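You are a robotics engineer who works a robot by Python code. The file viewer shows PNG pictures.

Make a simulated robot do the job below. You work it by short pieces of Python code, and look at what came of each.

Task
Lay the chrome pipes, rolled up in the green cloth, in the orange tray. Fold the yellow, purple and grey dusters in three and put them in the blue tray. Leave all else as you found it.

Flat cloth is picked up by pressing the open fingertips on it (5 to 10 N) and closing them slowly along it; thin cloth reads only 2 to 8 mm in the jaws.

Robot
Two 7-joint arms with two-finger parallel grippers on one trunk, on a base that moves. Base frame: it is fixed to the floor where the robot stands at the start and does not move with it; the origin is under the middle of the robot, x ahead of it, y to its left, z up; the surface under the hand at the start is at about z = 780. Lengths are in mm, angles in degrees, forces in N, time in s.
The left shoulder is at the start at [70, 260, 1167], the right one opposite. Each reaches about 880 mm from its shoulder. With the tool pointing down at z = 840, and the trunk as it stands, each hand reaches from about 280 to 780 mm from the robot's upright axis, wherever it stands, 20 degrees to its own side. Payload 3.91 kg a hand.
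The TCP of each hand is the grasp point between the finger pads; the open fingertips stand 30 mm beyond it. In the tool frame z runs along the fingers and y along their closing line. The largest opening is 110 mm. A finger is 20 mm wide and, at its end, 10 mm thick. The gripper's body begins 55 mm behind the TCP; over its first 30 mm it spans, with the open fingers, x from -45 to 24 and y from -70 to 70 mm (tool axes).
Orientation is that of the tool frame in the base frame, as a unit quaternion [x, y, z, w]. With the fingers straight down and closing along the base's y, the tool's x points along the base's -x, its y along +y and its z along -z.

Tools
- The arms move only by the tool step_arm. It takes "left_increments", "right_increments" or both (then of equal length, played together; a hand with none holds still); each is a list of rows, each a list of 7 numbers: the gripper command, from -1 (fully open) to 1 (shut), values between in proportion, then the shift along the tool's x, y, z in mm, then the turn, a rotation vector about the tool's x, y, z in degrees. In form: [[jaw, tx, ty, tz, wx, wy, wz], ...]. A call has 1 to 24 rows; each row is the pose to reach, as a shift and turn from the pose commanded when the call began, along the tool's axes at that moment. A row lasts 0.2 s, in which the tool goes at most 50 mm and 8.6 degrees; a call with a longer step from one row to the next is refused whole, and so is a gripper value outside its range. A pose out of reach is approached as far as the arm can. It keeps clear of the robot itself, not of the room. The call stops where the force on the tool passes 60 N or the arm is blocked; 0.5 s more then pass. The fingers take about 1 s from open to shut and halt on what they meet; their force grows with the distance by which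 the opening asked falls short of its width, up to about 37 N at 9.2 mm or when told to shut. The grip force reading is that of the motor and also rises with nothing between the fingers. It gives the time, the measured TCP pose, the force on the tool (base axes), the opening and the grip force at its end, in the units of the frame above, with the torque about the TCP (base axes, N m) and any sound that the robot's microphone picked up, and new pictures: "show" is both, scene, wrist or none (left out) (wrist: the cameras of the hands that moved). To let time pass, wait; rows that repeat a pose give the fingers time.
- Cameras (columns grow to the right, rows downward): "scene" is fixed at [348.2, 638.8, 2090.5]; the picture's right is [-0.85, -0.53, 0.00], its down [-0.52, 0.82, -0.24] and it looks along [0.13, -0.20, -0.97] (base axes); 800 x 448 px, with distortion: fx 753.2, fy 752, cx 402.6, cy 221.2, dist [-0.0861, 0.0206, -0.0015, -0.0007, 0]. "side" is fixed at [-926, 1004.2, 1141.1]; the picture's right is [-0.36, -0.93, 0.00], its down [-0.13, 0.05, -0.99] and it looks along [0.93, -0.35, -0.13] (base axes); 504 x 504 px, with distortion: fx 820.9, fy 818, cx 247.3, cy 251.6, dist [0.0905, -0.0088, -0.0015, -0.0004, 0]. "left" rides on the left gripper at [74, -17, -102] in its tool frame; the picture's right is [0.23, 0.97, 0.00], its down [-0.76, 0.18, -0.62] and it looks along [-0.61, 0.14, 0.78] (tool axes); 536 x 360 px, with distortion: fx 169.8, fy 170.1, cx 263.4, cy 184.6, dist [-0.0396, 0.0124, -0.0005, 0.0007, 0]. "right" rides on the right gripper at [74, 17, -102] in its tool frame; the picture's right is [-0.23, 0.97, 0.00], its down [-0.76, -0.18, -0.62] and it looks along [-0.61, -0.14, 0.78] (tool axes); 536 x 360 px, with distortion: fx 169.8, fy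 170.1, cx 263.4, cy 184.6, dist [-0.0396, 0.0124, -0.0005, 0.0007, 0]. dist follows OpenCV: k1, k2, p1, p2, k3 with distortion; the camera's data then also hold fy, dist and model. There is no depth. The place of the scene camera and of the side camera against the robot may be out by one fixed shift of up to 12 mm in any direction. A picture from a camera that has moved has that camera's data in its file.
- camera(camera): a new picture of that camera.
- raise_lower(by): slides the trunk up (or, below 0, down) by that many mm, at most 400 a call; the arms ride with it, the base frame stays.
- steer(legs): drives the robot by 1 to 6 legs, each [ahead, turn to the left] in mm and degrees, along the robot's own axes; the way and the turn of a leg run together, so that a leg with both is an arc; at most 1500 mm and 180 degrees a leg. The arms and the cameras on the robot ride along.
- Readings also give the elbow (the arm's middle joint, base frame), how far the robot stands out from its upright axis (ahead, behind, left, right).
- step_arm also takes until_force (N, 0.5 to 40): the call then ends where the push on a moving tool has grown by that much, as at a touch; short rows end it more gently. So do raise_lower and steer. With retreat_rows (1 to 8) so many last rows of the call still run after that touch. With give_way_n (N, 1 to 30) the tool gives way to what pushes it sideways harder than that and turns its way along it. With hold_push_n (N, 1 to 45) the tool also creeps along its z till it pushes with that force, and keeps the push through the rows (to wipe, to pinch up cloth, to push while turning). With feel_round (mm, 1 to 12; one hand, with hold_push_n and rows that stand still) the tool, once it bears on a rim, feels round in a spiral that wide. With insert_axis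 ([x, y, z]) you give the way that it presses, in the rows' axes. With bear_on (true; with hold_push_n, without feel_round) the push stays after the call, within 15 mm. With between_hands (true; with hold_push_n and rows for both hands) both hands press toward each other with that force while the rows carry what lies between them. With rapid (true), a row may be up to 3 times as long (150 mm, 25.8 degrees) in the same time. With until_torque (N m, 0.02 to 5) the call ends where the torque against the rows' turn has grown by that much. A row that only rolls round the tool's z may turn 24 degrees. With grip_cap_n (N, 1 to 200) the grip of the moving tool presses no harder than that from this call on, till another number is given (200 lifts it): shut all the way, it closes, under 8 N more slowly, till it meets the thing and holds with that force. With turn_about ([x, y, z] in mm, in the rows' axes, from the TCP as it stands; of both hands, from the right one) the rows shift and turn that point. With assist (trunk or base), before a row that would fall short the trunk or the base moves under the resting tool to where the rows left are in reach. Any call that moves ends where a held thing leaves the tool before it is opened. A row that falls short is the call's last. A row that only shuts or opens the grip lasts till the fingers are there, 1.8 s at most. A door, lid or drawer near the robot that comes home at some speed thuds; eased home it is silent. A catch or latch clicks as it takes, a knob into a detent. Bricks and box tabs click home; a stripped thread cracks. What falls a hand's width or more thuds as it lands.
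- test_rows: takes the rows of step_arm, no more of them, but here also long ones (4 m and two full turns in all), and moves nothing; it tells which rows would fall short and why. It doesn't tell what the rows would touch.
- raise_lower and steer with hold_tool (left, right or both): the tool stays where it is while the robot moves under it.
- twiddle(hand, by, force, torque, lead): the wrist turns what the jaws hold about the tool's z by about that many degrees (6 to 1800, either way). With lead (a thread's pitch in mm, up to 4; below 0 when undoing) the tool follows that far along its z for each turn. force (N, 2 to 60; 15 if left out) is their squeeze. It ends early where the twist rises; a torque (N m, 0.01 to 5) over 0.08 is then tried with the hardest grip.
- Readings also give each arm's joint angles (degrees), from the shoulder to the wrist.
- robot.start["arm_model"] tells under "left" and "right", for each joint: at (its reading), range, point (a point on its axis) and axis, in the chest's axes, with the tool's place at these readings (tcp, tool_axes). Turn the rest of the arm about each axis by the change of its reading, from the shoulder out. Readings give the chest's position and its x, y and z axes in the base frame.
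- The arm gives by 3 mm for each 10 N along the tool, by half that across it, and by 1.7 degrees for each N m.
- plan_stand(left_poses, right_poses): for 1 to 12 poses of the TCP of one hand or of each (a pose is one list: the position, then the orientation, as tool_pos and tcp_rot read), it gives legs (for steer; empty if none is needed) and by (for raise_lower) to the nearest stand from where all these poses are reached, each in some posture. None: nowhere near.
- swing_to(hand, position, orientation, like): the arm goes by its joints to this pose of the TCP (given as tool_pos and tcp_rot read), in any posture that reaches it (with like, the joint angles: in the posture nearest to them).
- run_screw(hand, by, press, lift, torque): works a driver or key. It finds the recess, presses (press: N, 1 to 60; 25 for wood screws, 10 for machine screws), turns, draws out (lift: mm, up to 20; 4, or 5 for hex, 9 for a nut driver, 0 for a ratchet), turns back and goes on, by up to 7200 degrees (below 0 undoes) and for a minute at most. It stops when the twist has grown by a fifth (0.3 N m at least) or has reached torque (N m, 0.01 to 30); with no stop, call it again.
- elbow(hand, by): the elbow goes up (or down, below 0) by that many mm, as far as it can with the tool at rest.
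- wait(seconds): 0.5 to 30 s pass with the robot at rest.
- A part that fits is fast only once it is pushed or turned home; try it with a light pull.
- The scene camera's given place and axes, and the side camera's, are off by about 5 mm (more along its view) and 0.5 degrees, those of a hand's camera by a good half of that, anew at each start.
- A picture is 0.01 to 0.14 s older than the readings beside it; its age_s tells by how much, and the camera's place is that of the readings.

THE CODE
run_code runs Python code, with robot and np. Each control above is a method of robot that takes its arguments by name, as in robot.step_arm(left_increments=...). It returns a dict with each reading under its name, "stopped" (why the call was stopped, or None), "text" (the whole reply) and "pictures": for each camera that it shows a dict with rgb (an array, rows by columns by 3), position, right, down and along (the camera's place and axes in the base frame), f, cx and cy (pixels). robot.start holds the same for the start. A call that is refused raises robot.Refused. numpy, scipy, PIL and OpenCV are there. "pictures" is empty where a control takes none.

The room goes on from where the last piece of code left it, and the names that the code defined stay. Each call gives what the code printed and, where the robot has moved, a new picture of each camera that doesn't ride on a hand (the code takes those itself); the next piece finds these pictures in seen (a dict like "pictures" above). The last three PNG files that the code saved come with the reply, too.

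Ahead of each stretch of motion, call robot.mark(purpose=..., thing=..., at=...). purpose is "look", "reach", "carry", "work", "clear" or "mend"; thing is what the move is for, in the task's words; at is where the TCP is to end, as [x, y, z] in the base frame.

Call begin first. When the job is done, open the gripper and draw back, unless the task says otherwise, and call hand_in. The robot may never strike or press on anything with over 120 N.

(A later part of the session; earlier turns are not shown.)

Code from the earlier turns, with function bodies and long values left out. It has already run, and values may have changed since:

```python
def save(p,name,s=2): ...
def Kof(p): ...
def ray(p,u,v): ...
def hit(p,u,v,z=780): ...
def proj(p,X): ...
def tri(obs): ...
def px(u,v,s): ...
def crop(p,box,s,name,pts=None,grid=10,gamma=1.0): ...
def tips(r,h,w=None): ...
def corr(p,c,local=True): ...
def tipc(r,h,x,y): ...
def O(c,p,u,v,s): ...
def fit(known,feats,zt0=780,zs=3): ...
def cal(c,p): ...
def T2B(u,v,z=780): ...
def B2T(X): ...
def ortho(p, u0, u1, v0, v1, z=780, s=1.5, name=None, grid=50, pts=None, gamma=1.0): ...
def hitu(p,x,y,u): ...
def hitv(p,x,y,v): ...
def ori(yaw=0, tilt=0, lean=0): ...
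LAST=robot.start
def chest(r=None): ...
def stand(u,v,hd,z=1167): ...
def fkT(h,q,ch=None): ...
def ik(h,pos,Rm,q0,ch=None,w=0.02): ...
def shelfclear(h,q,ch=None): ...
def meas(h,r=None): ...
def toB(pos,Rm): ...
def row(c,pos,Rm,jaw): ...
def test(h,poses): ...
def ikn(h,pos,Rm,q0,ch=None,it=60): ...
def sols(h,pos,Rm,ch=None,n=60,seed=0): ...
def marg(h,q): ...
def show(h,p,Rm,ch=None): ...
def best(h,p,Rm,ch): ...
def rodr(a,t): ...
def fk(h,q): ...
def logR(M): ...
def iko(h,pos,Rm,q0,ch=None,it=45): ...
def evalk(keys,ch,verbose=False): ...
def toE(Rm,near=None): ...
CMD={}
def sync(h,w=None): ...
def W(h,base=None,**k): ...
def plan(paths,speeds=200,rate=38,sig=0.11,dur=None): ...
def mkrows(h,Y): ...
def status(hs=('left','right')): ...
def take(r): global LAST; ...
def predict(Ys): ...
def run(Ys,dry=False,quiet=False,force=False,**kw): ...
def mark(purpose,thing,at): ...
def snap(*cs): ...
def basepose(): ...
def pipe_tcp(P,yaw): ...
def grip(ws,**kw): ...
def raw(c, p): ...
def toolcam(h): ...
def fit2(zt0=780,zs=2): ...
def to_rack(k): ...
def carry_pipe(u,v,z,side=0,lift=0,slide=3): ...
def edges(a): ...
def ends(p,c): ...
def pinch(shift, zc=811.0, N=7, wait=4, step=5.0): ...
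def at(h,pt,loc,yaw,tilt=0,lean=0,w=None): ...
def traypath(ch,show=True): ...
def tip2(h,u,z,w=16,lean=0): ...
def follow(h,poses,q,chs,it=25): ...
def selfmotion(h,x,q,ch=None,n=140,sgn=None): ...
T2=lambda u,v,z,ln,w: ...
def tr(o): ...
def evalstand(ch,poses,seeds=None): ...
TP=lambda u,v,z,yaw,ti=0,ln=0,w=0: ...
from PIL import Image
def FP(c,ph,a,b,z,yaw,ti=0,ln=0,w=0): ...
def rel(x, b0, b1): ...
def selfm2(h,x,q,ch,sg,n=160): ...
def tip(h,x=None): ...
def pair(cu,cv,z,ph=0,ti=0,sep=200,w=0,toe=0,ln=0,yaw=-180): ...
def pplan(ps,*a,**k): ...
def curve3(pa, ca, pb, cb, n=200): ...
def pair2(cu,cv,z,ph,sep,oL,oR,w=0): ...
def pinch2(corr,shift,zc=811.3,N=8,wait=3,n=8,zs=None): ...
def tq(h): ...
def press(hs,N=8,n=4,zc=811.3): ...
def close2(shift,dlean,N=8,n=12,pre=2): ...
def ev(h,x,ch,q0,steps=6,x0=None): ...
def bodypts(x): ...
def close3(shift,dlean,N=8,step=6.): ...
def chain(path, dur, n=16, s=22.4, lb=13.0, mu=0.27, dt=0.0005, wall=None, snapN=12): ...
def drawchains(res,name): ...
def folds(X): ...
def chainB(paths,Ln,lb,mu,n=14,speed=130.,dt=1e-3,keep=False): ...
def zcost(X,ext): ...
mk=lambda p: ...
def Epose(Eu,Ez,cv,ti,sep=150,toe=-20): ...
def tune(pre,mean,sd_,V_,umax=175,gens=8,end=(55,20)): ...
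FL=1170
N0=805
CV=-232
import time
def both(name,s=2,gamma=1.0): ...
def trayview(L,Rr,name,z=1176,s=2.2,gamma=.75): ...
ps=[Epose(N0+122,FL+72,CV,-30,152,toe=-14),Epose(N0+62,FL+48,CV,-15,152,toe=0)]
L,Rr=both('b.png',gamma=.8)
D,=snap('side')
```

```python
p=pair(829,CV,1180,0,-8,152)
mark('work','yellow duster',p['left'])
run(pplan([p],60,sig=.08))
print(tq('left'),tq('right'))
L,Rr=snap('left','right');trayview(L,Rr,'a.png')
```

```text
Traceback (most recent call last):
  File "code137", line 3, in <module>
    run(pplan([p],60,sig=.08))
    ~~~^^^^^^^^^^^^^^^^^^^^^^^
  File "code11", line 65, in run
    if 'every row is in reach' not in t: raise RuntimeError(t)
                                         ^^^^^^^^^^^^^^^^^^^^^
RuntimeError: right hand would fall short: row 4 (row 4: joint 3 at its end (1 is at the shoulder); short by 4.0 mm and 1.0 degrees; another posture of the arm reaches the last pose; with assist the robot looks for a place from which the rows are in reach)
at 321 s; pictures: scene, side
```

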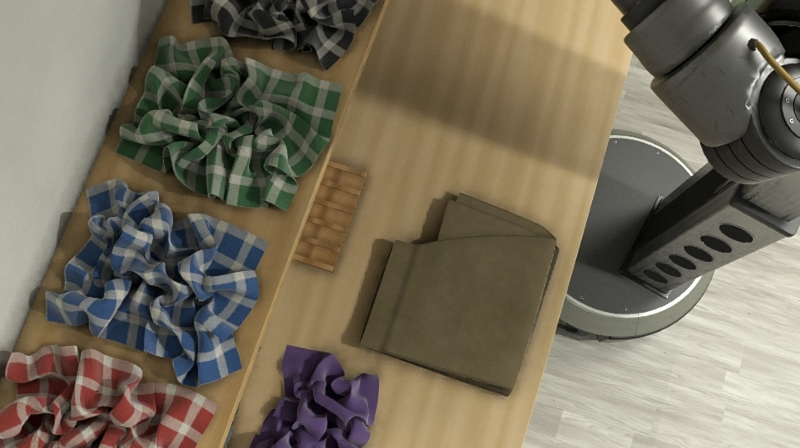

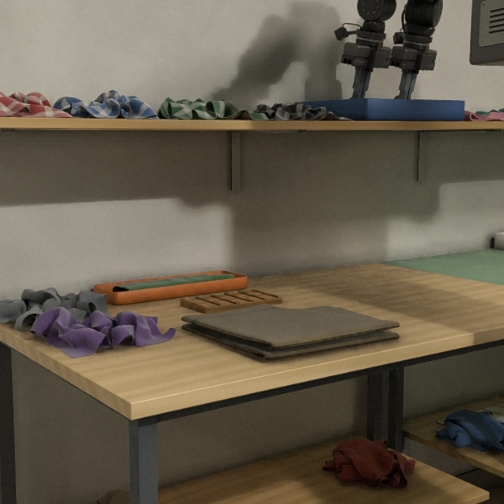

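```python
for ti in (-12,-15,-18,-22):
    p=pair(829,CV,1180,0,ti,152);q=pair(829,CV-4,1170,0,ti,152+40)
    print(ti);run(pplan([p,q],60,sig=.08),dry=True)
```

```text
-12
 predict left 6 rows; shelf (33, 'body') (33, 'body') margin 10 end q [ 103.  -10. -128.   43.  -65.   26.  -20.]
 predict right 6 rows; shelf (33, 'body') (33, 'body') margin 14 end q [ 100.   -6. -133.   32.  -60.   36.  -54.]
  every row is in reach
-15
 predict left 6 rows; shelf (31, 'body') (31, 'body') margin 12 end q [ 103.   -7. -124.   49.  -65.   19.  -17.]
 predict right 6 rows; shelf (31, 'body') (31, 'body') margin 19 end q [ 101.   -1. -124.   40.  -61.   24.  -53.]
  every row is in reach
-18
 predict left 6 rows; shelf (29, 'body') (29, 'body') margin 12 end q [ 104.   -6. -123.   54.  -64.   13.  -14.]
 predict right 6 rows; shelf (29, 'body') (29, 'body') margin 19 end q [ 101.    3. -120.   48.  -60.   17.  -50.]
  every row is in reach
-22
 predict left 6 rows; shelf (25, 'body') (25, 'body') margin 13 end q [ 104.   -4. -121.   60.  -64.    6.  -11.]
 predict right 6 rows; shelf (25, 'body') (25, 'body') margin 19 end q [ 101.    7. -116.   56.  -58.    8.  -48.]
  every row is in reach
at 321 s; pictures: scene, side
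```

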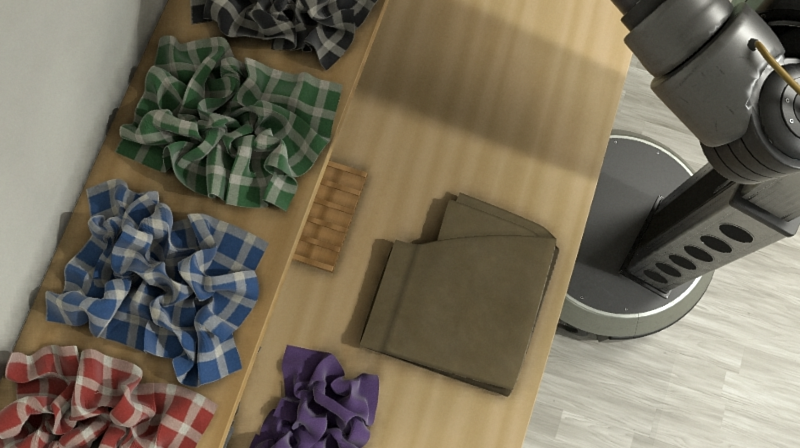

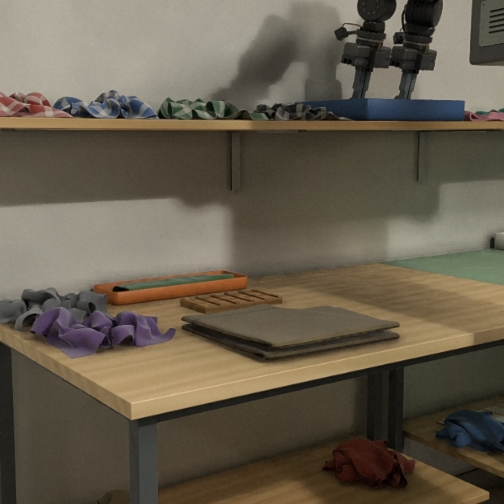

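```python
p=pair(829,CV,1180,0,-15,152)
mark('work','yellow duster',p['left'])
run(pplan([p],60,sig=.08))
print(tq('left'),tq('right'))
L,Rr=snap('left','right');trayview(L,Rr,'a.png')
```

```text
left at [ 821.49 -156.   1209.  ] [-180.05  -15.01    0.32] w 2.1 gf 34.1 F [-0.05 -0.19 -0.1 ] q [101, -11, -119, 40, -71, 18, -24] shelf (41, 'body')
right at [ 821.45 -307.12 1209.1 ] [-179.79  -15.04    0.13] w 2.1 gf 36.9 F [-0.22  0.36  0.9 ] q [99, -4, -114, 33, -70, 18, -60] shelf (41, 'body')
(array([ 0.02,  0.01, -0.02]), array([-0. , -0.2, -0.1])) (array([-0.02,  0.01,  0.03]), array([-0.2,  0.4,  0.9]))
at 323 s; pictures: scene, side, o1.png, o2.png, a.png
```

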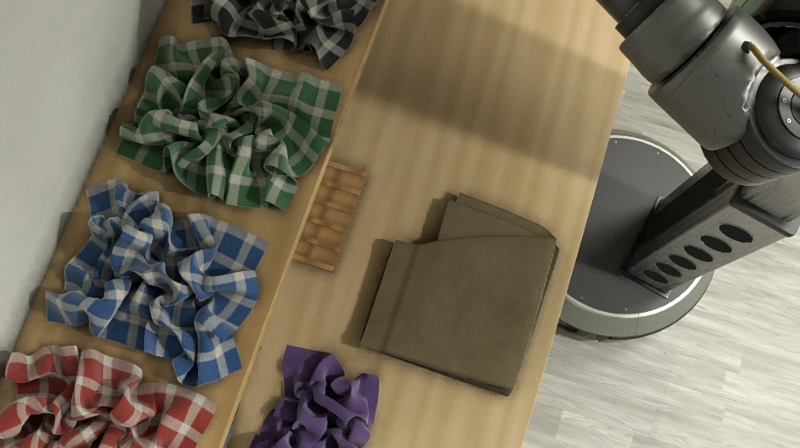

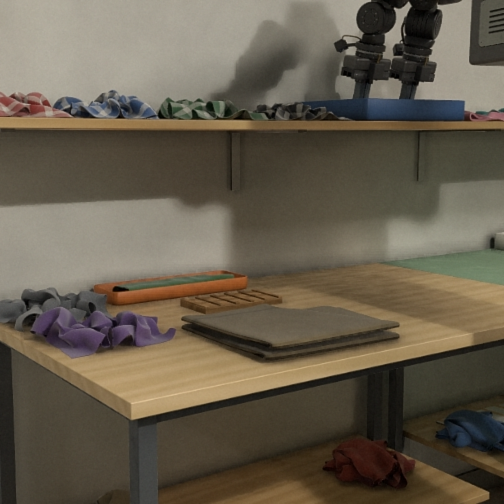

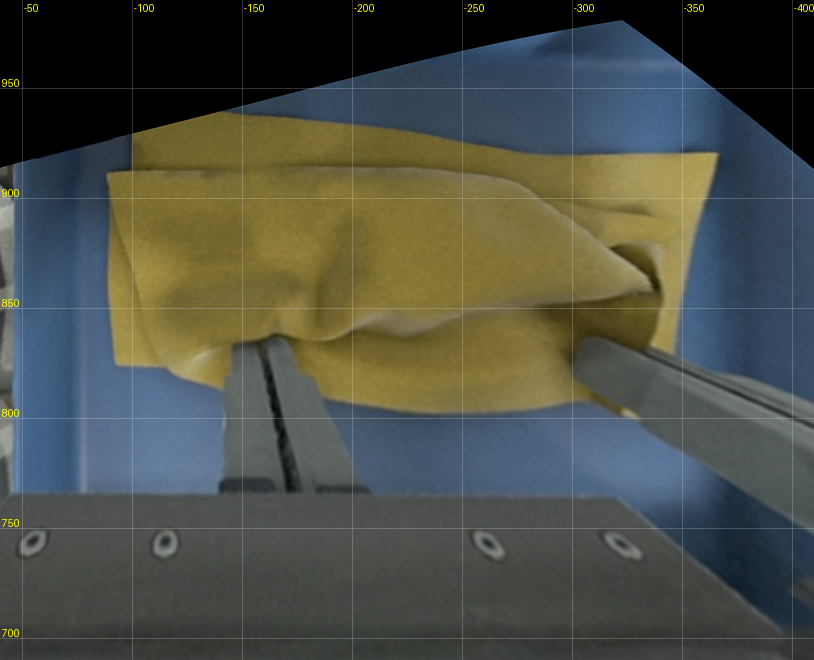

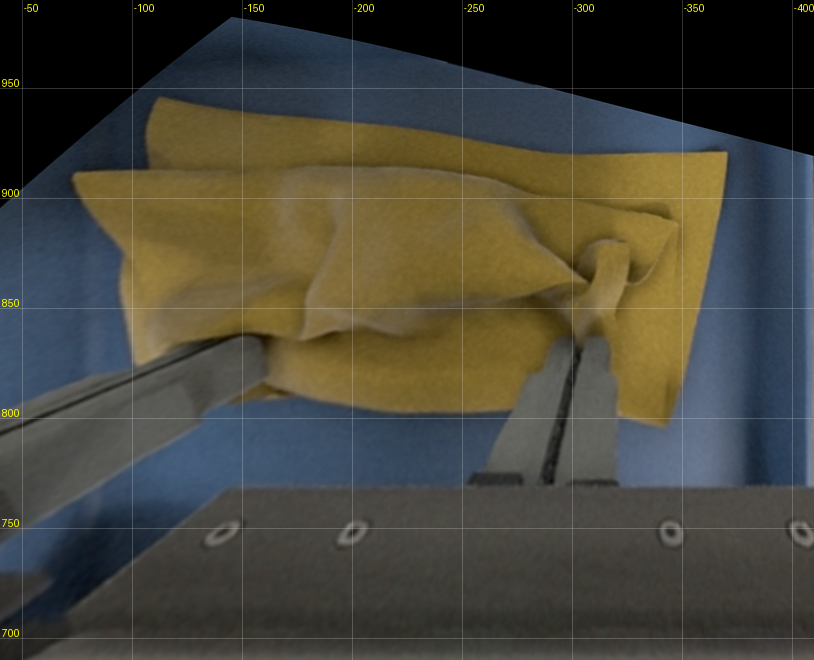

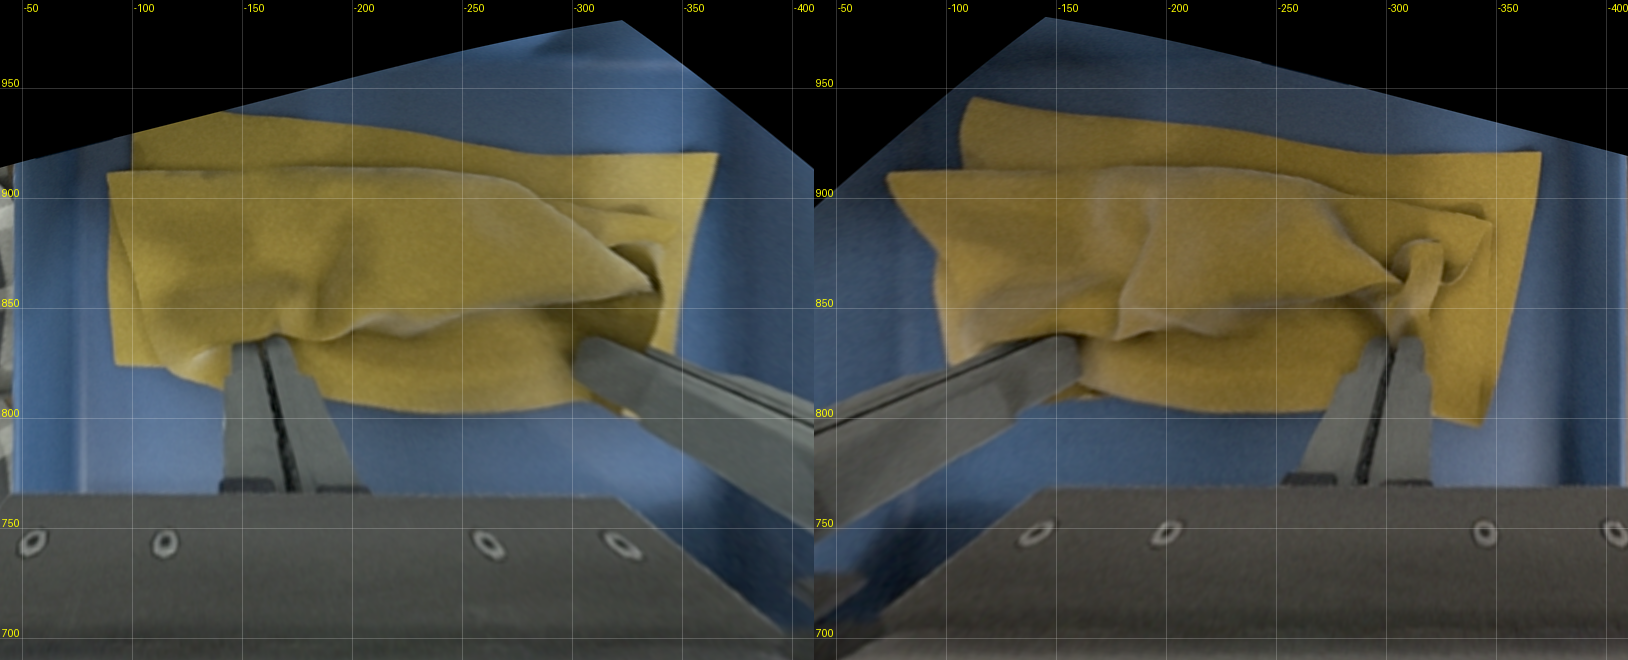

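```python
def open3(shift,wend,N=4,n=7,pre=3,dz=-2):
    Ys={}
    for h,d in shift.items():
        c=W(h,dz=dz);Y=[W(h,c,du=0.01*i) for i in range(pre)]
        for s in np.linspace(0,1,n+1)[1:]: Y.append(W(h,c,du=d[0]*s,dv=d[1]*s,w=wend[h]*s))
        Y+=[Y[-1].copy()]
        Ys[h]=np.array(Y)
    r=run(Ys,hold_push_n=N)
    print('t',LAST['t'],[tq(h) for h in shift]);return r
mark('work','yellow duster',W('right',dv=-23))
open3({'left':(-2,13),'right':(-2,-23)},{'left':28,'right':46})
L,Rr=snap('left','right');trayview(L,Rr,'a.png')
```

```text
left at [ 822.29 -143.22 1197.1 ] [-180.04  -15.14    0.22] w 28.1 gf 0.0 F [-0.48 -0.7   4.8 ] q [101, -8, -118, 44, -70, 14, -23] shelf (28, 'body')
right at [ 821.09 -330.63 1201.5 ] [-179.78  -15.05    0.01] w 46.0 gf 0.5 F [-0.44  0.73  0.6 ] q [98, -2, -114, 34, -69, 18, -62] shelf (33, 'body')
t 325.5 [(array([0.03, 0.05, 0.  ]), array([-0.5, -0.7,  4.8])), (array([-0.07, -0.01,  0.  ]), array([-0.4,  0.7,  0.6]))]
at 326 s; pictures: scene, side, o1.png, o2.png, a.png
```

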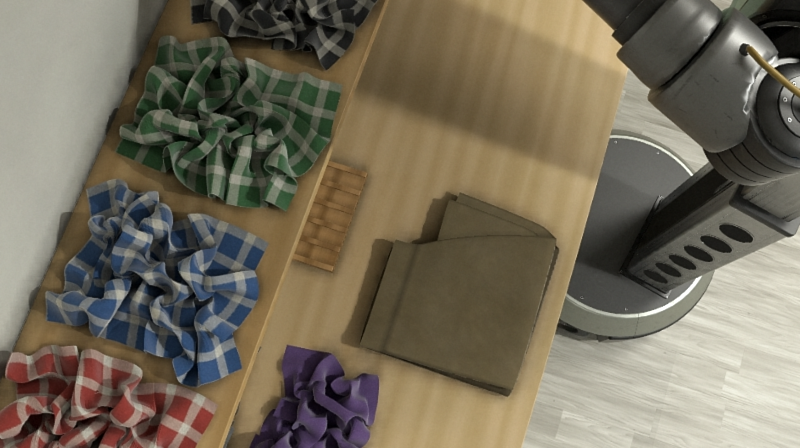

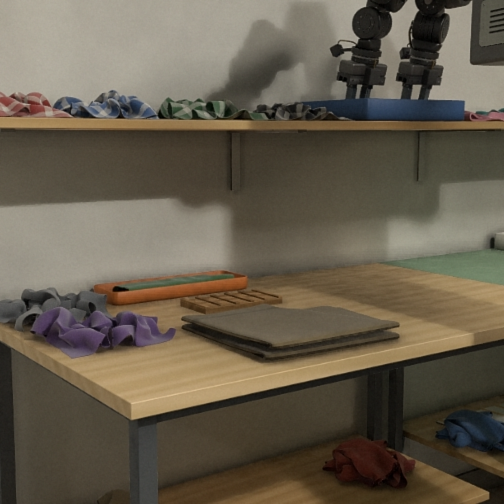

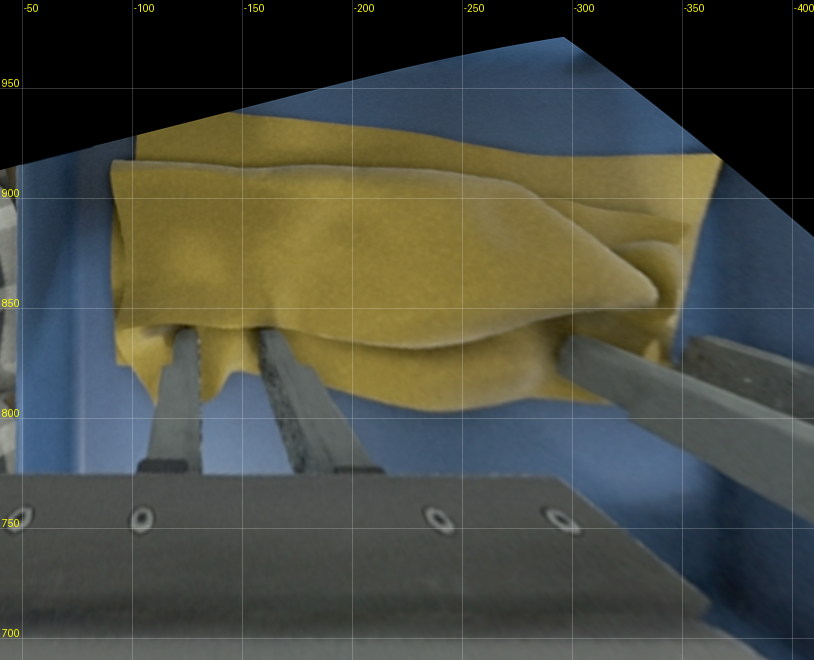

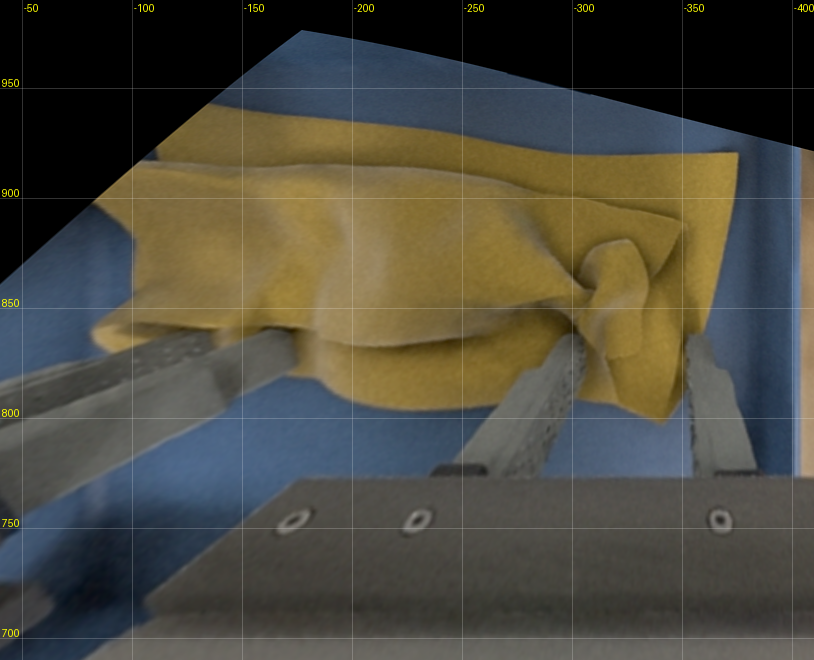

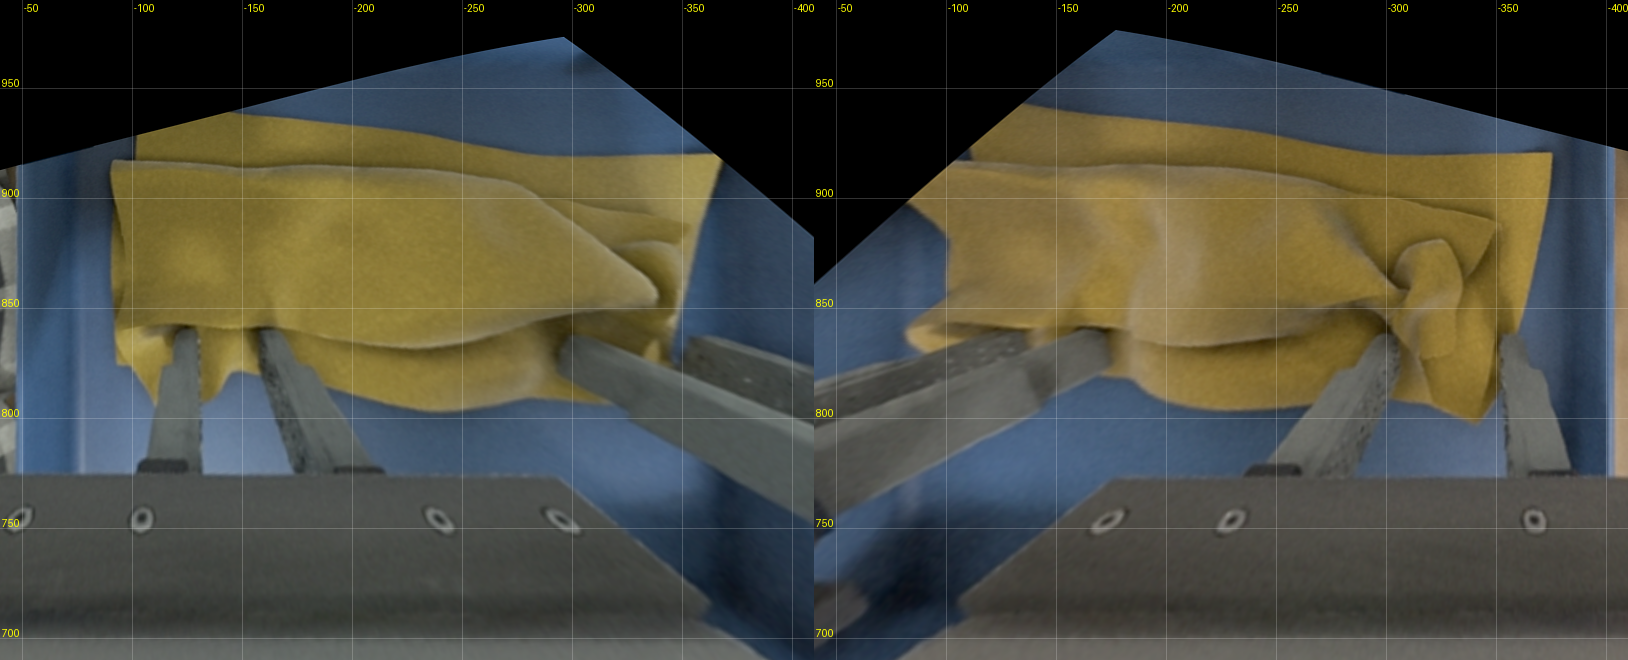

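```python
crop(L,(130,0,520,220),4,'a.png',grid=20,gamma=.75);crop(Rr,(170,30,370,200),6,'b.png',grid=20,gamma=.75)
print(tip('left'),tip('right'),B2T(L['position']),B2T(Rr['position']))
```

```text
[ 830.12 -143.33 1168.14] [ 828.88 -330.6  1172.53] [ 870.56 -128.3  1316.94] [ 869.25 -346.17 1322.71]
at 326 s; pictures: a.png, b.png
```

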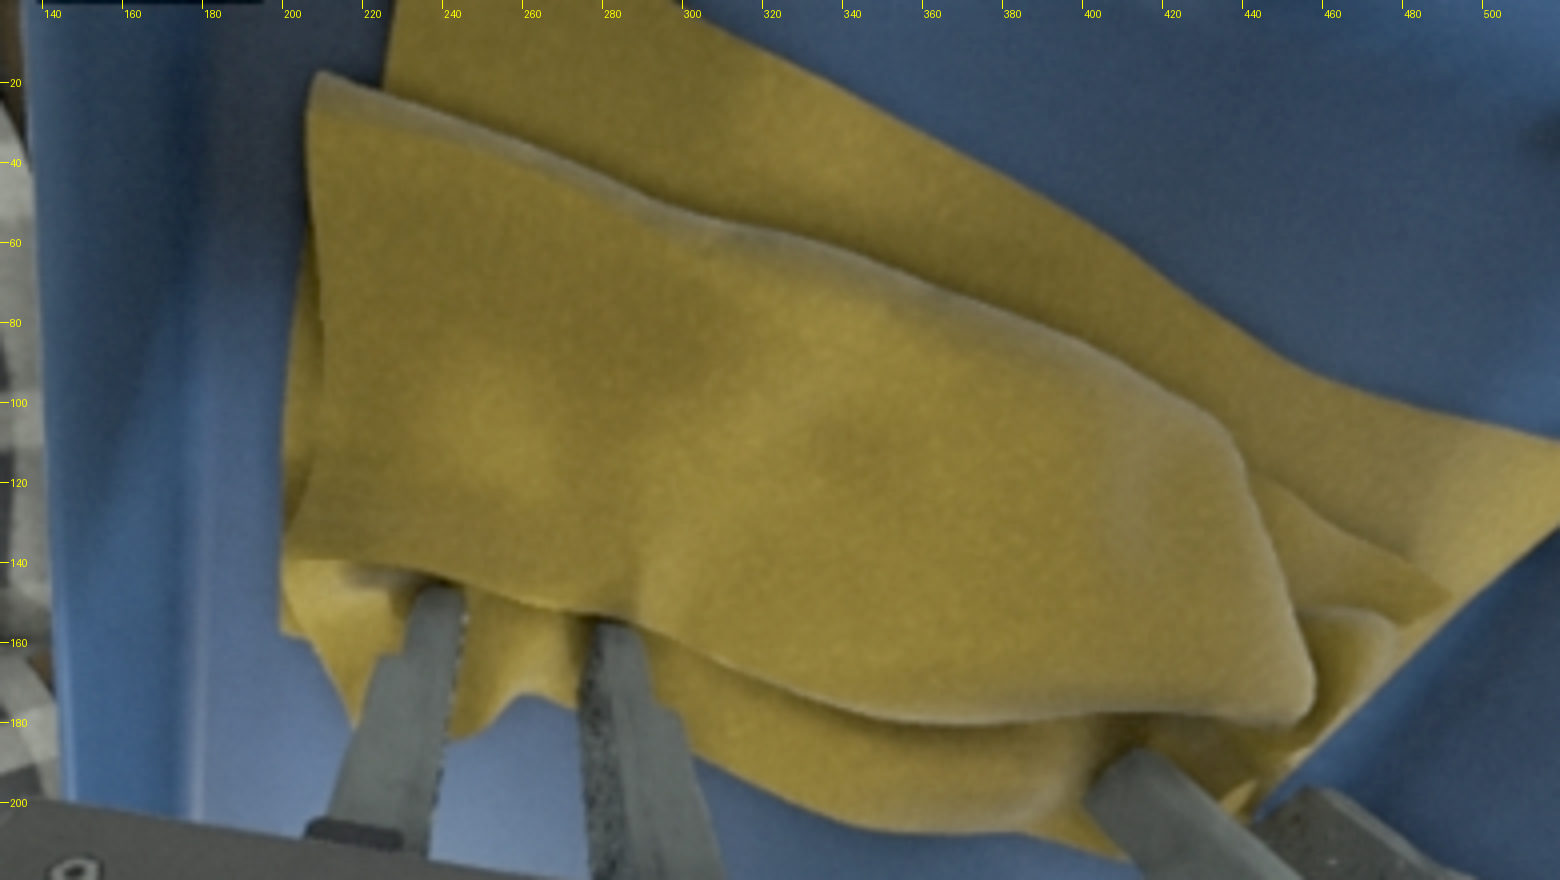

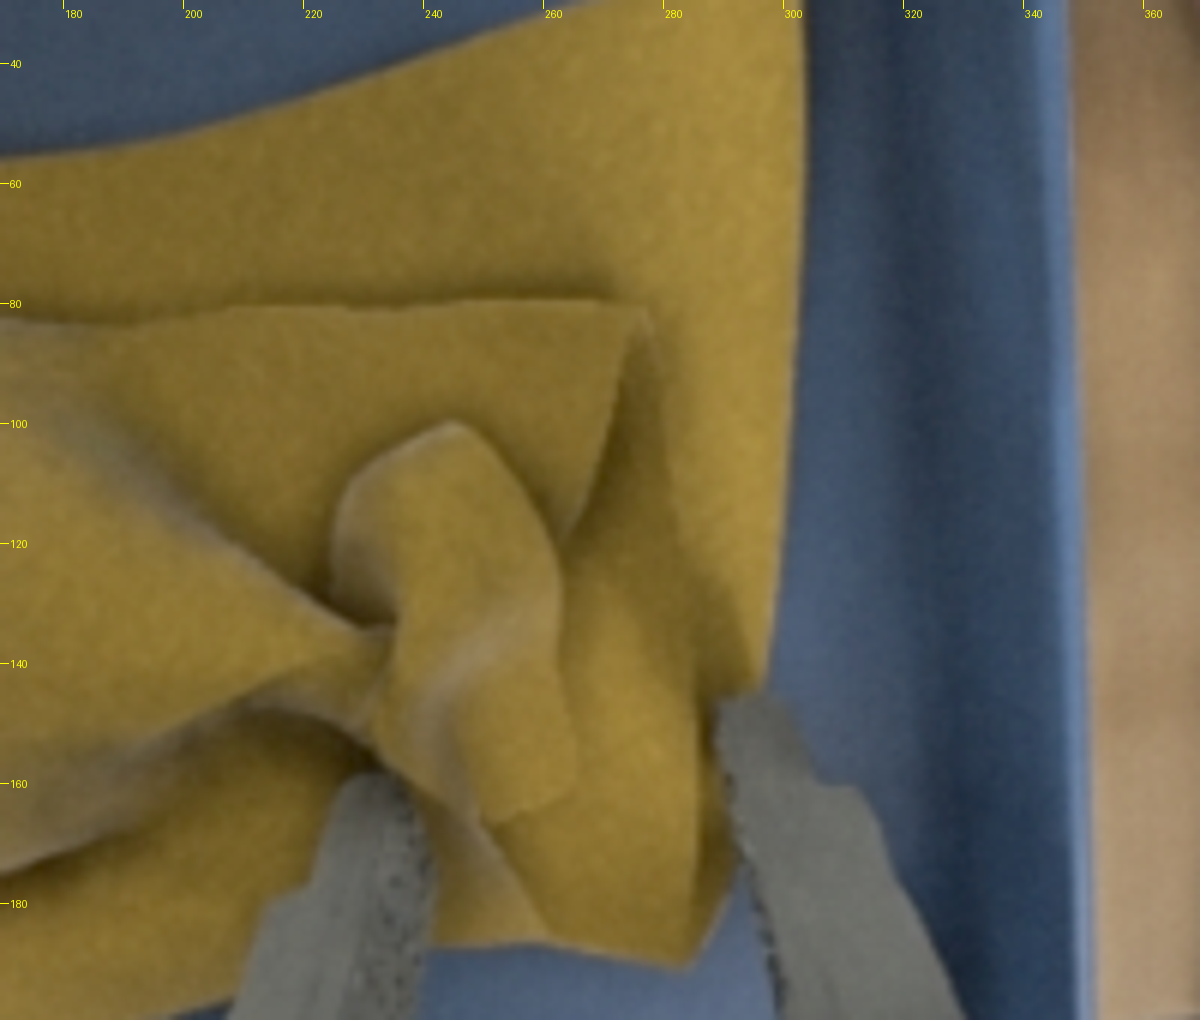

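```python
FL=1162
pl=W('left',du=-15,dz=55,dv=-10,w=40);pr=W('right',dz=5)
mark('mend','yellow duster',pr)
run(plan({'left':[W('left',dz=25,du=-6),pl],'right':[pr,pr]},120,sig=.06))
L,Rr=snap('left','right')
crop(L,(300,60,500,220),6,'a.png',grid=20,gamma=.75);crop(Rr,(170,30,370,200),6,'b.png',grid=20,gamma=.75)
trayview(L,Rr,'c.png',z=1167)
```

```text
left at [ 807.85 -152.42 1249.6 ] [-180.13  -15.15    0.1 ] w 40.0 gf 0.1 F [0.22 0.05 0.  ] q [106, -8, -115, 47, -75, 16, -22] shelf (81, 'body')
right at [ 821.5 -329.8 1205.7] [-179.79  -14.92    0.11] w 46.0 gf 0.2 F [-0.05  0.63  0.3 ] q [98, -2, -114, 34, -69, 18, -62] shelf (38, 'body')
at 327 s; pictures: scene, side, o1.png, o2.png, c.png
```

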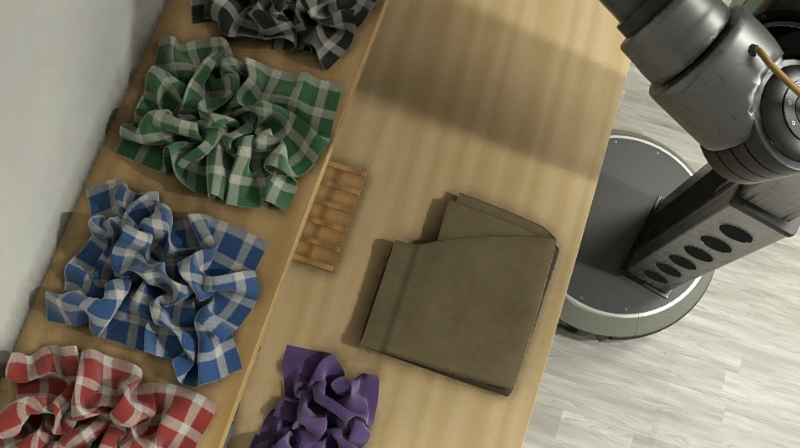

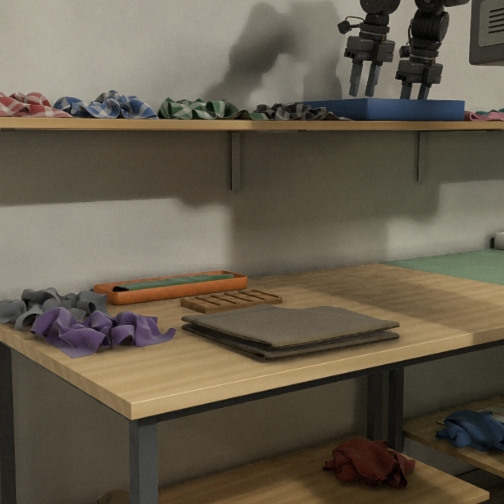

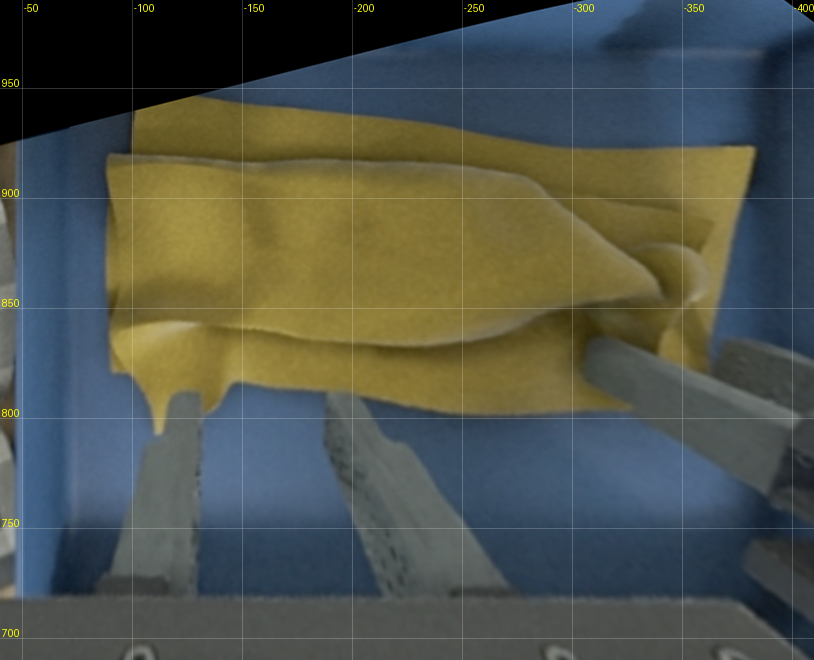

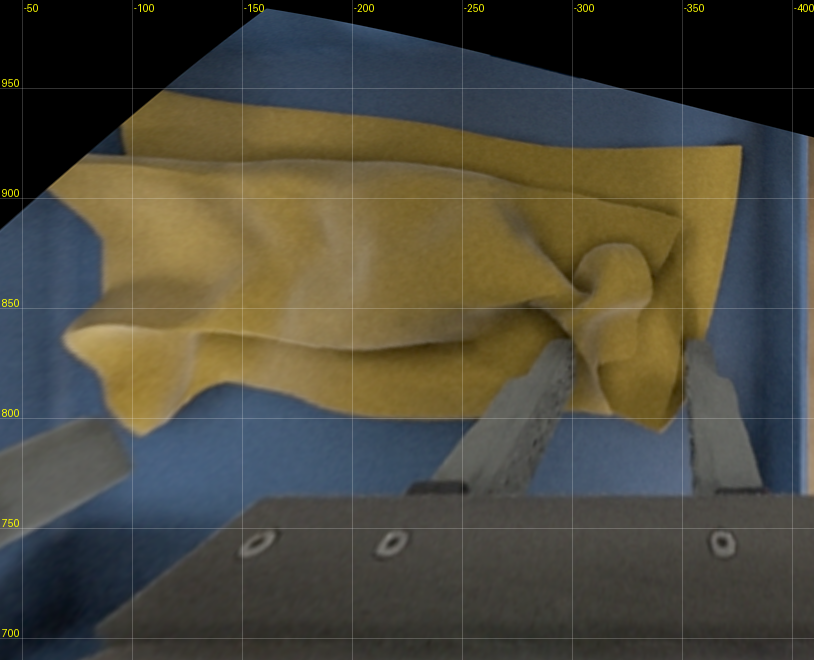

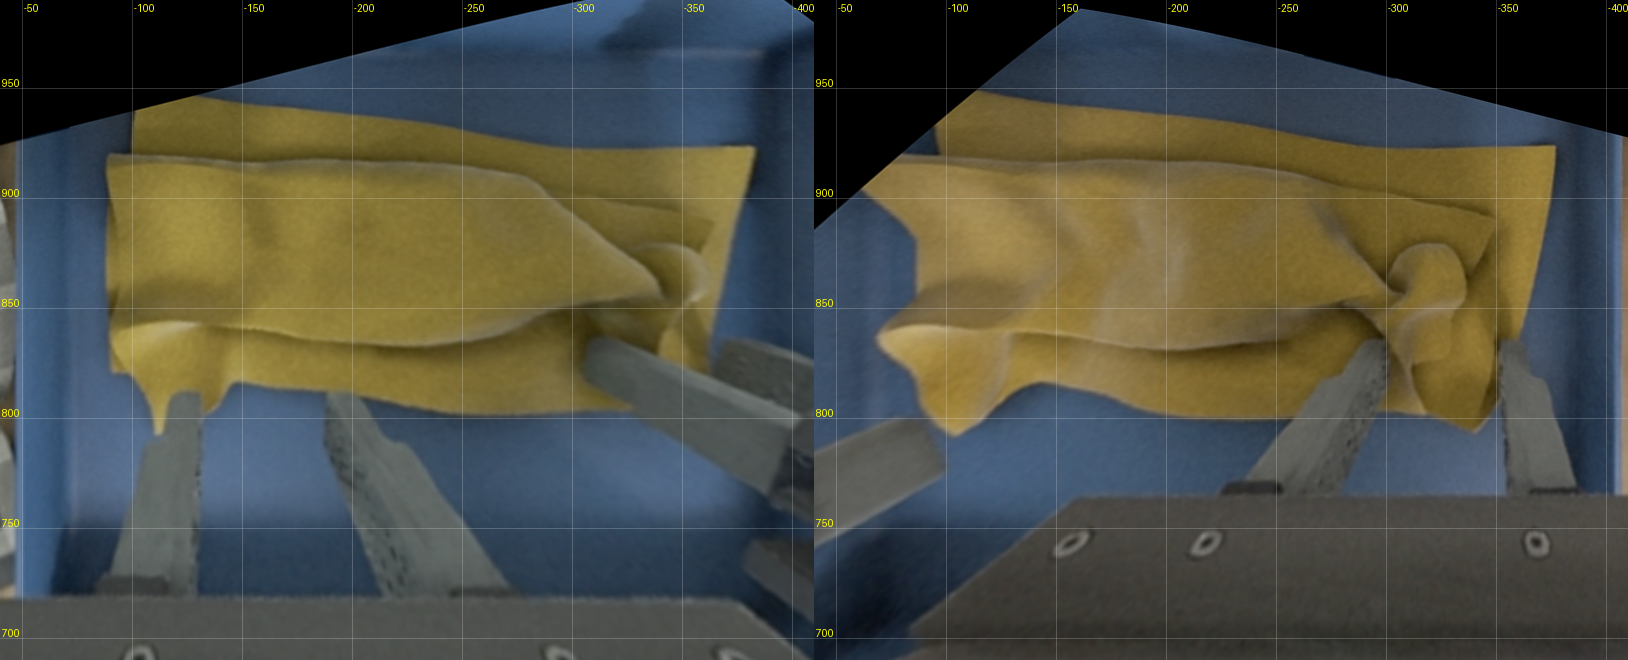

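```python
c=CMD['right'].copy()
Y=np.array([W('right',c,du=5*min(1,2*s),dv=18*s,w=46*(1-s)) for s in (0.2,0.4,0.6,0.8,1,1,1,1)])
mark('mend','yellow duster',Y[-1])
run({'right':Y})
L,Rr=snap('left','right');trayview(L,Rr,'c.png',z=1167)
```

```text
right at [ 826.99 -312.21 1205.7 ] [-179.89  -14.83   -0.03] w 2.1 gf 20.6 F [-0.36  0.19  0.5 ] q [98, -6, -117, 28, -69, 22, -62] shelf (37, 'body')
at 329 s; pictures: scene, side, o1.png, o2.png, c.png
```

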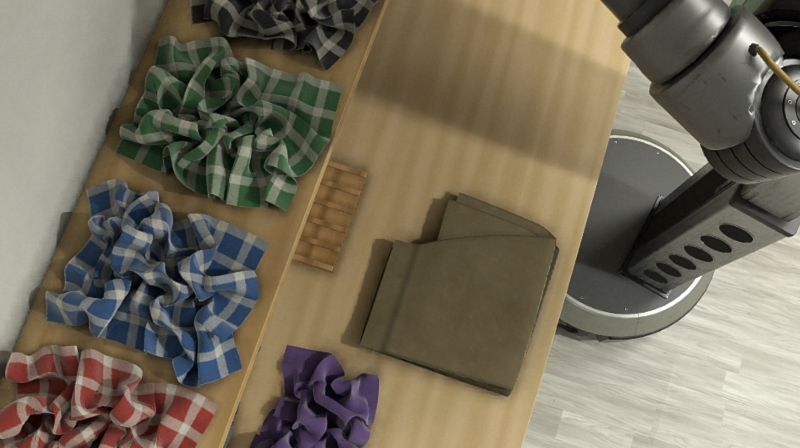

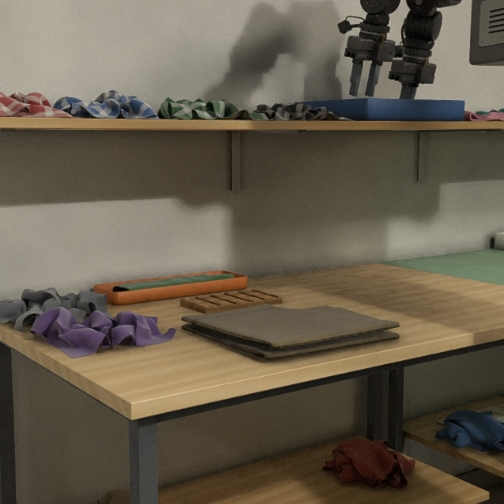

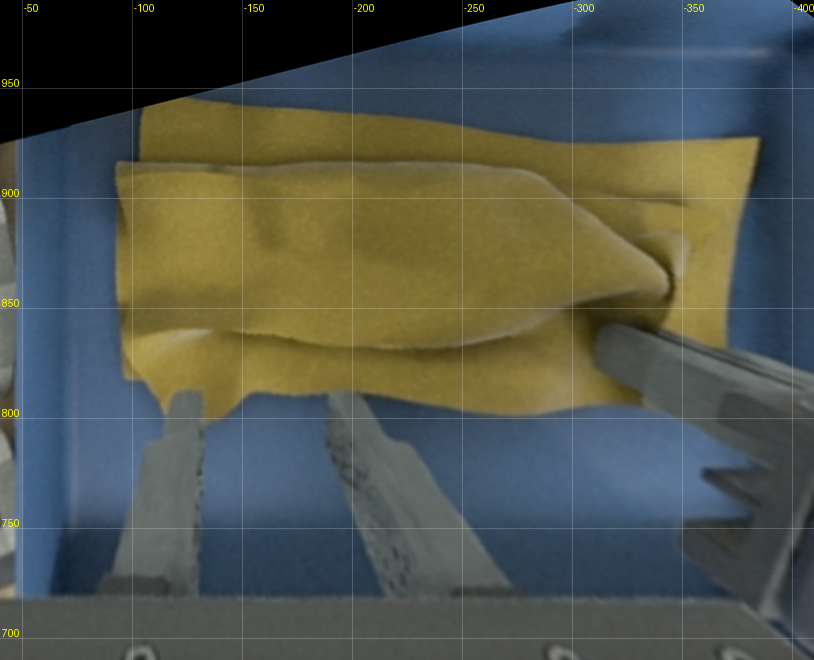

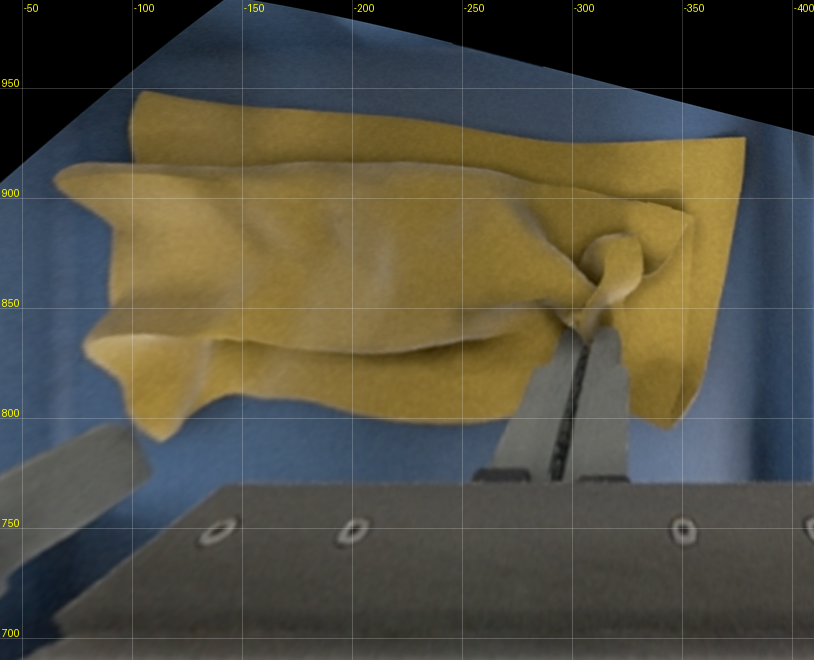

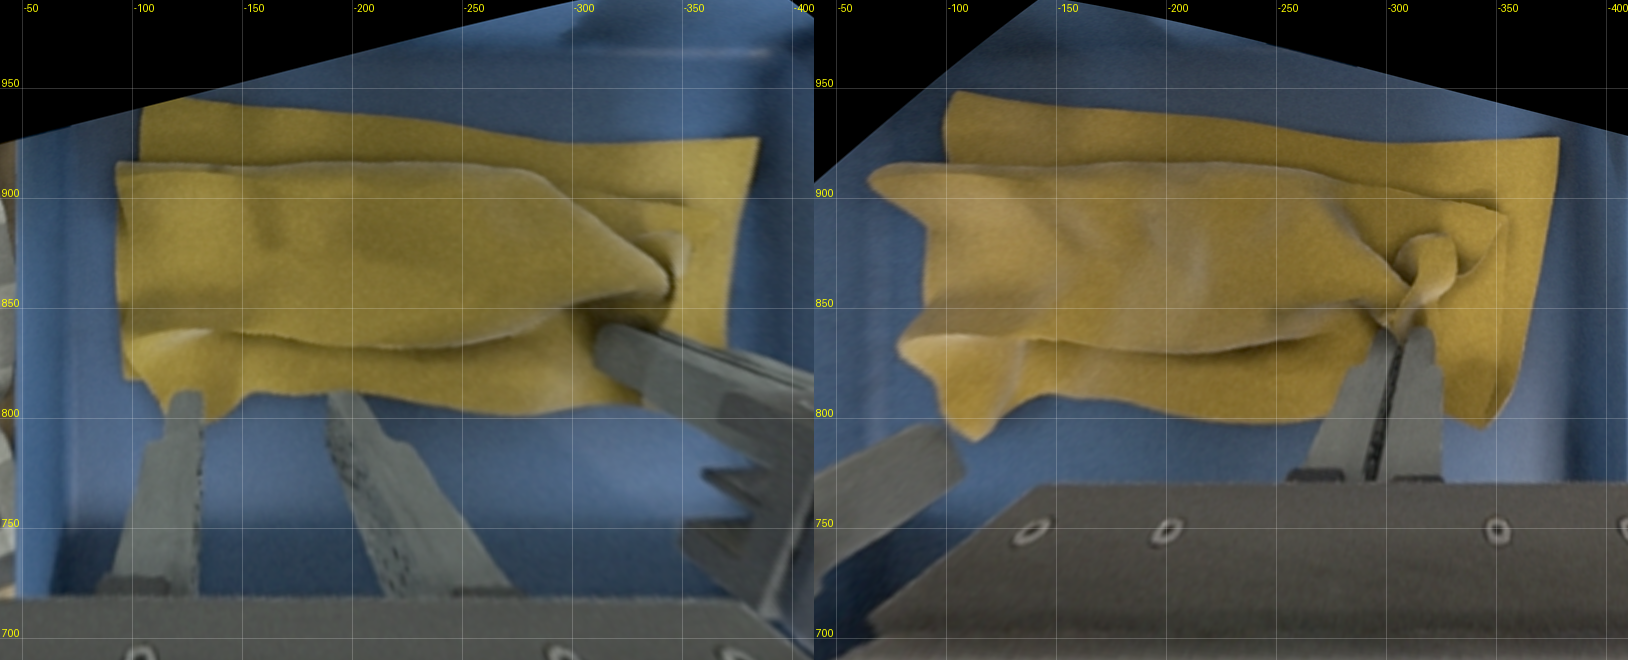

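```python
qL=np.array(LAST['left_joint angles']);qR=np.array(LAST['right_joint angles']);ch=chest()
def chain(h,poses,q=None,x0=None,ch=None,steps=8):
    q=np.array(LAST[h+'_joint angles'],float) if q is None else q;x0=CMD[h] if x0 is None else x0;ch=ch or chest()
    for x in poses:
        m,me,q,p=ev(h,x,ch,q,steps=steps,x0=x0);x0=x
        print('  ',h,tip(h,x).round(),x[3:6].round(),'m',m,me,'q',q.round().astype(int).tolist(),'elb',p[3].round(),'shelf',shelfclear(h,q,ch))
    return q
for yaw,sg in ((-270,-1),(-90,1)):
    print('left yaw',yaw)
    chain('left',[TP(740,-120,1390,yaw,sg*75),TP(740,-200,1390,yaw,sg*75),TP(780,-110,1570,yaw,sg*20,0),TP(930,-110,1560,yaw,sg*20,sg*-30),TP(930,-110,1220,yaw,sg*20,sg*-30),TP(810,-110,1175,yaw,sg*20,sg*-15)])
for yaw,sg in ((-90,-1),(-270,1)):
    print('right yaw',yaw)
    chain('right',[TP(740,-250,1620,-180,-45),TP(740,-350,1390,yaw,sg*75),TP(740,-270,1390,yaw,sg*75),TP(780,-350,1570,yaw,sg*20,0),TP(930,-350,1560,yaw,sg*20,sg*30),TP(930,-350,1220,yaw,sg*20,sg*30),TP(810,-350,1175,yaw,sg*20,sg*15)])
print(ori(-270,-20,30).round(2),ori(-90,-20,-30).round(2))
```

```text
left yaw -270
   left [ 740. -120. 1390.] [-270.  -75.    0.] m 22 46 q [91, 44, -82, 98, -24, 24, -95] elb [ 588.  358. 1434.] shelf (166, 'body')
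   left [ 740. -200. 1390.] [-270.  -75.    0.] m 47 51 q [91, 33, -83, 93, -23, 18, -94] elb [ 614.  292. 1437.] shelf (166, 'body')
   left [ 780. -110. 1570.] [-270.  -20.    0.] m -6 -6 q [137, -4, -153, 34, -19, 93, -76] elb [ 514.   87. 1681.] shelf (409, 'upper')
   left [ 930. -110. 1560.] [-270.  -20.   30.] m -99 -99 q [112, -4, -138, 0, 0, 127, -51] elb [ 591.   66. 1544.] shelf (295, 'upper')
   left [ 930. -110. 1220.] [-270.  -20.   30.] m -99 -99 q [89, -4, -148, 0, 0, 108, -64] elb [ 608.   66. 1391.] shelf (55, 'body')
   left [ 810. -110. 1175.] [-270.  -20.   15.] m -99 9 q [101, -1, -138, 37, -45, 67, -105] elb [ 612.   82. 1473.] shelf (17, 'body')
left yaw -90
   left [ 740. -120. 1390.] [-90.  75.   0.] m -5 46 q [91, 44, -82, 98, -24, 24, 85] elb [ 588.  358. 1433.] shelf (174, 'wrist')
   left [ 740. -200. 1390.] [-90.  75.   0.] m 47 52 q [91, 33, -83, 92, -23, 18, 86] elb [ 615.  292. 1436.] shelf (174, 'wrist')
   left [ 780. -110. 1570.] [-90.  20.   0.] m -6 -6 q [137, -4, -153, 34, -19, 93, 104] elb [ 514.   87. 1681.] shelf (409, 'upper')
   left [ 930. -110. 1560.] [-90.  20. -30.] m -99 -99 q [110, -5, -138, -4, 0, 128, 129] elb [ 591.   60. 1535.] shelf (286, 'upper')
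   left [ 930. -110. 1220.] [-90.  20. -30.] m -99 -99 q [87, -5, -148, -4, 0, 110, 116] elb [ 606.   61. 1380.] shelf (61, 'body')
   left [ 810. -110. 1175.] [-90.  20. -15.] m -99 9 q [101, -1, -138, 37, -45, 67, 75] elb [ 612.   81. 1473.] shelf (23, 'body')
right yaw -90
   right [ 740. -250. 1620.] [-180.  -45.    0.] m 20 20 q [150, 6, -117, 71, -62, 26, -30] elb [ 337. -375. 1746.] shelf (449, 'body')
   right [ 740. -350. 1390.] [-90. -75.   0.] m 26 32 q [100, 31, -105, 51, -16, 83, -107] elb [ 433. -559. 1475.] shelf (166, 'body')
   right [ 740. -270. 1390.] [-90. -75.   0.] m 34 45 q [98, 29, -98, 61, -21, 70, -107] elb [ 441. -549. 1471.] shelf (166, 'body')
   right [ 780. -350. 1570.] [-90. -20.   0.] m -99 -99 q [129, 2, -154, 26, 0, 105, -88] elb [ 444. -389. 1644.] shelf (404, 'body')
   right [ 930. -350. 1560.] [-90. -20. -30.] m -99 -99 q [121, 0, -147, 26, 0, 120, -78] elb [ 473. -380. 1598.] shelf (315, 'body')
   right [ 930. -350. 1220.] [-90. -20. -30.] m -99 -99 q [101, -2, -156, 26, 0, 102, -87] elb [ 513. -377. 1469.] shelf (70, 'body')
   right [ 810. -350. 1175.] [-90. -20. -15.] m -99 -99 q [97, -1, -161, 26, 0, 88, -94] elb [ 513. -389. 1444.] shelf (23, 'body')
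right yaw -270
   right [ 740. -250. 1620.] [-180.  -45.    0.] m 20 20 q [150, 6, -117, 71, -62, 26, -30] elb [ 337. -375. 1746.] shelf (449, 'body')
   right [ 740. -350. 1390.] [-270.   75.    0.] m -23 32 q [99, 32, -107, 52, -5, 83, 82] elb [ 430. -563. 1471.] shelf (174, 'wrist')
   right [ 740. -270. 1390.] [-270.   75.    0.] m 34 45 q [98, 29, -97, 61, -24, 70, 71] elb [ 442. -548. 1471.] shelf (174, 'wrist')
   right [ 780. -350. 1570.] [-270.   20.    0.] m -99 -99 q [129, 2, -154, 26, 0, 104, 92] elb [ 443. -390. 1644.] shelf (411, 'body')
   right [ 930. -350. 1560.] [-270.   20.   30.] m -99 -99 q [121, 0, -147, 26, 0, 119, 102] elb [ 473. -380. 1599.] shelf (323, 'body')
   right [ 930. -350. 1220.] [-270.   20.   30.] m -99 -99 q [101, -2, -156, 26, 0, 102, 93] elb [ 513. -377. 1470.] shelf (78, 'body')
   right [ 810. -350. 1175.] [-270.   20.   15.] m -99 -99 q [97, -1, -161, 26, 0, 88, 86] elb [ 513. -390. 1445.] shelf (30, 'body')
[[ 0.17 -0.87 -0.47]
 [-0.94 -0.   -0.34]
 [ 0.3   0.5  -0.81]] [[ 0.17  0.87 -0.47]
 [ 0.94  0.    0.34]
 [ 0.3  -0.5  -0.81]]
at 329 s; pictures: none, as the robot has not moved
```

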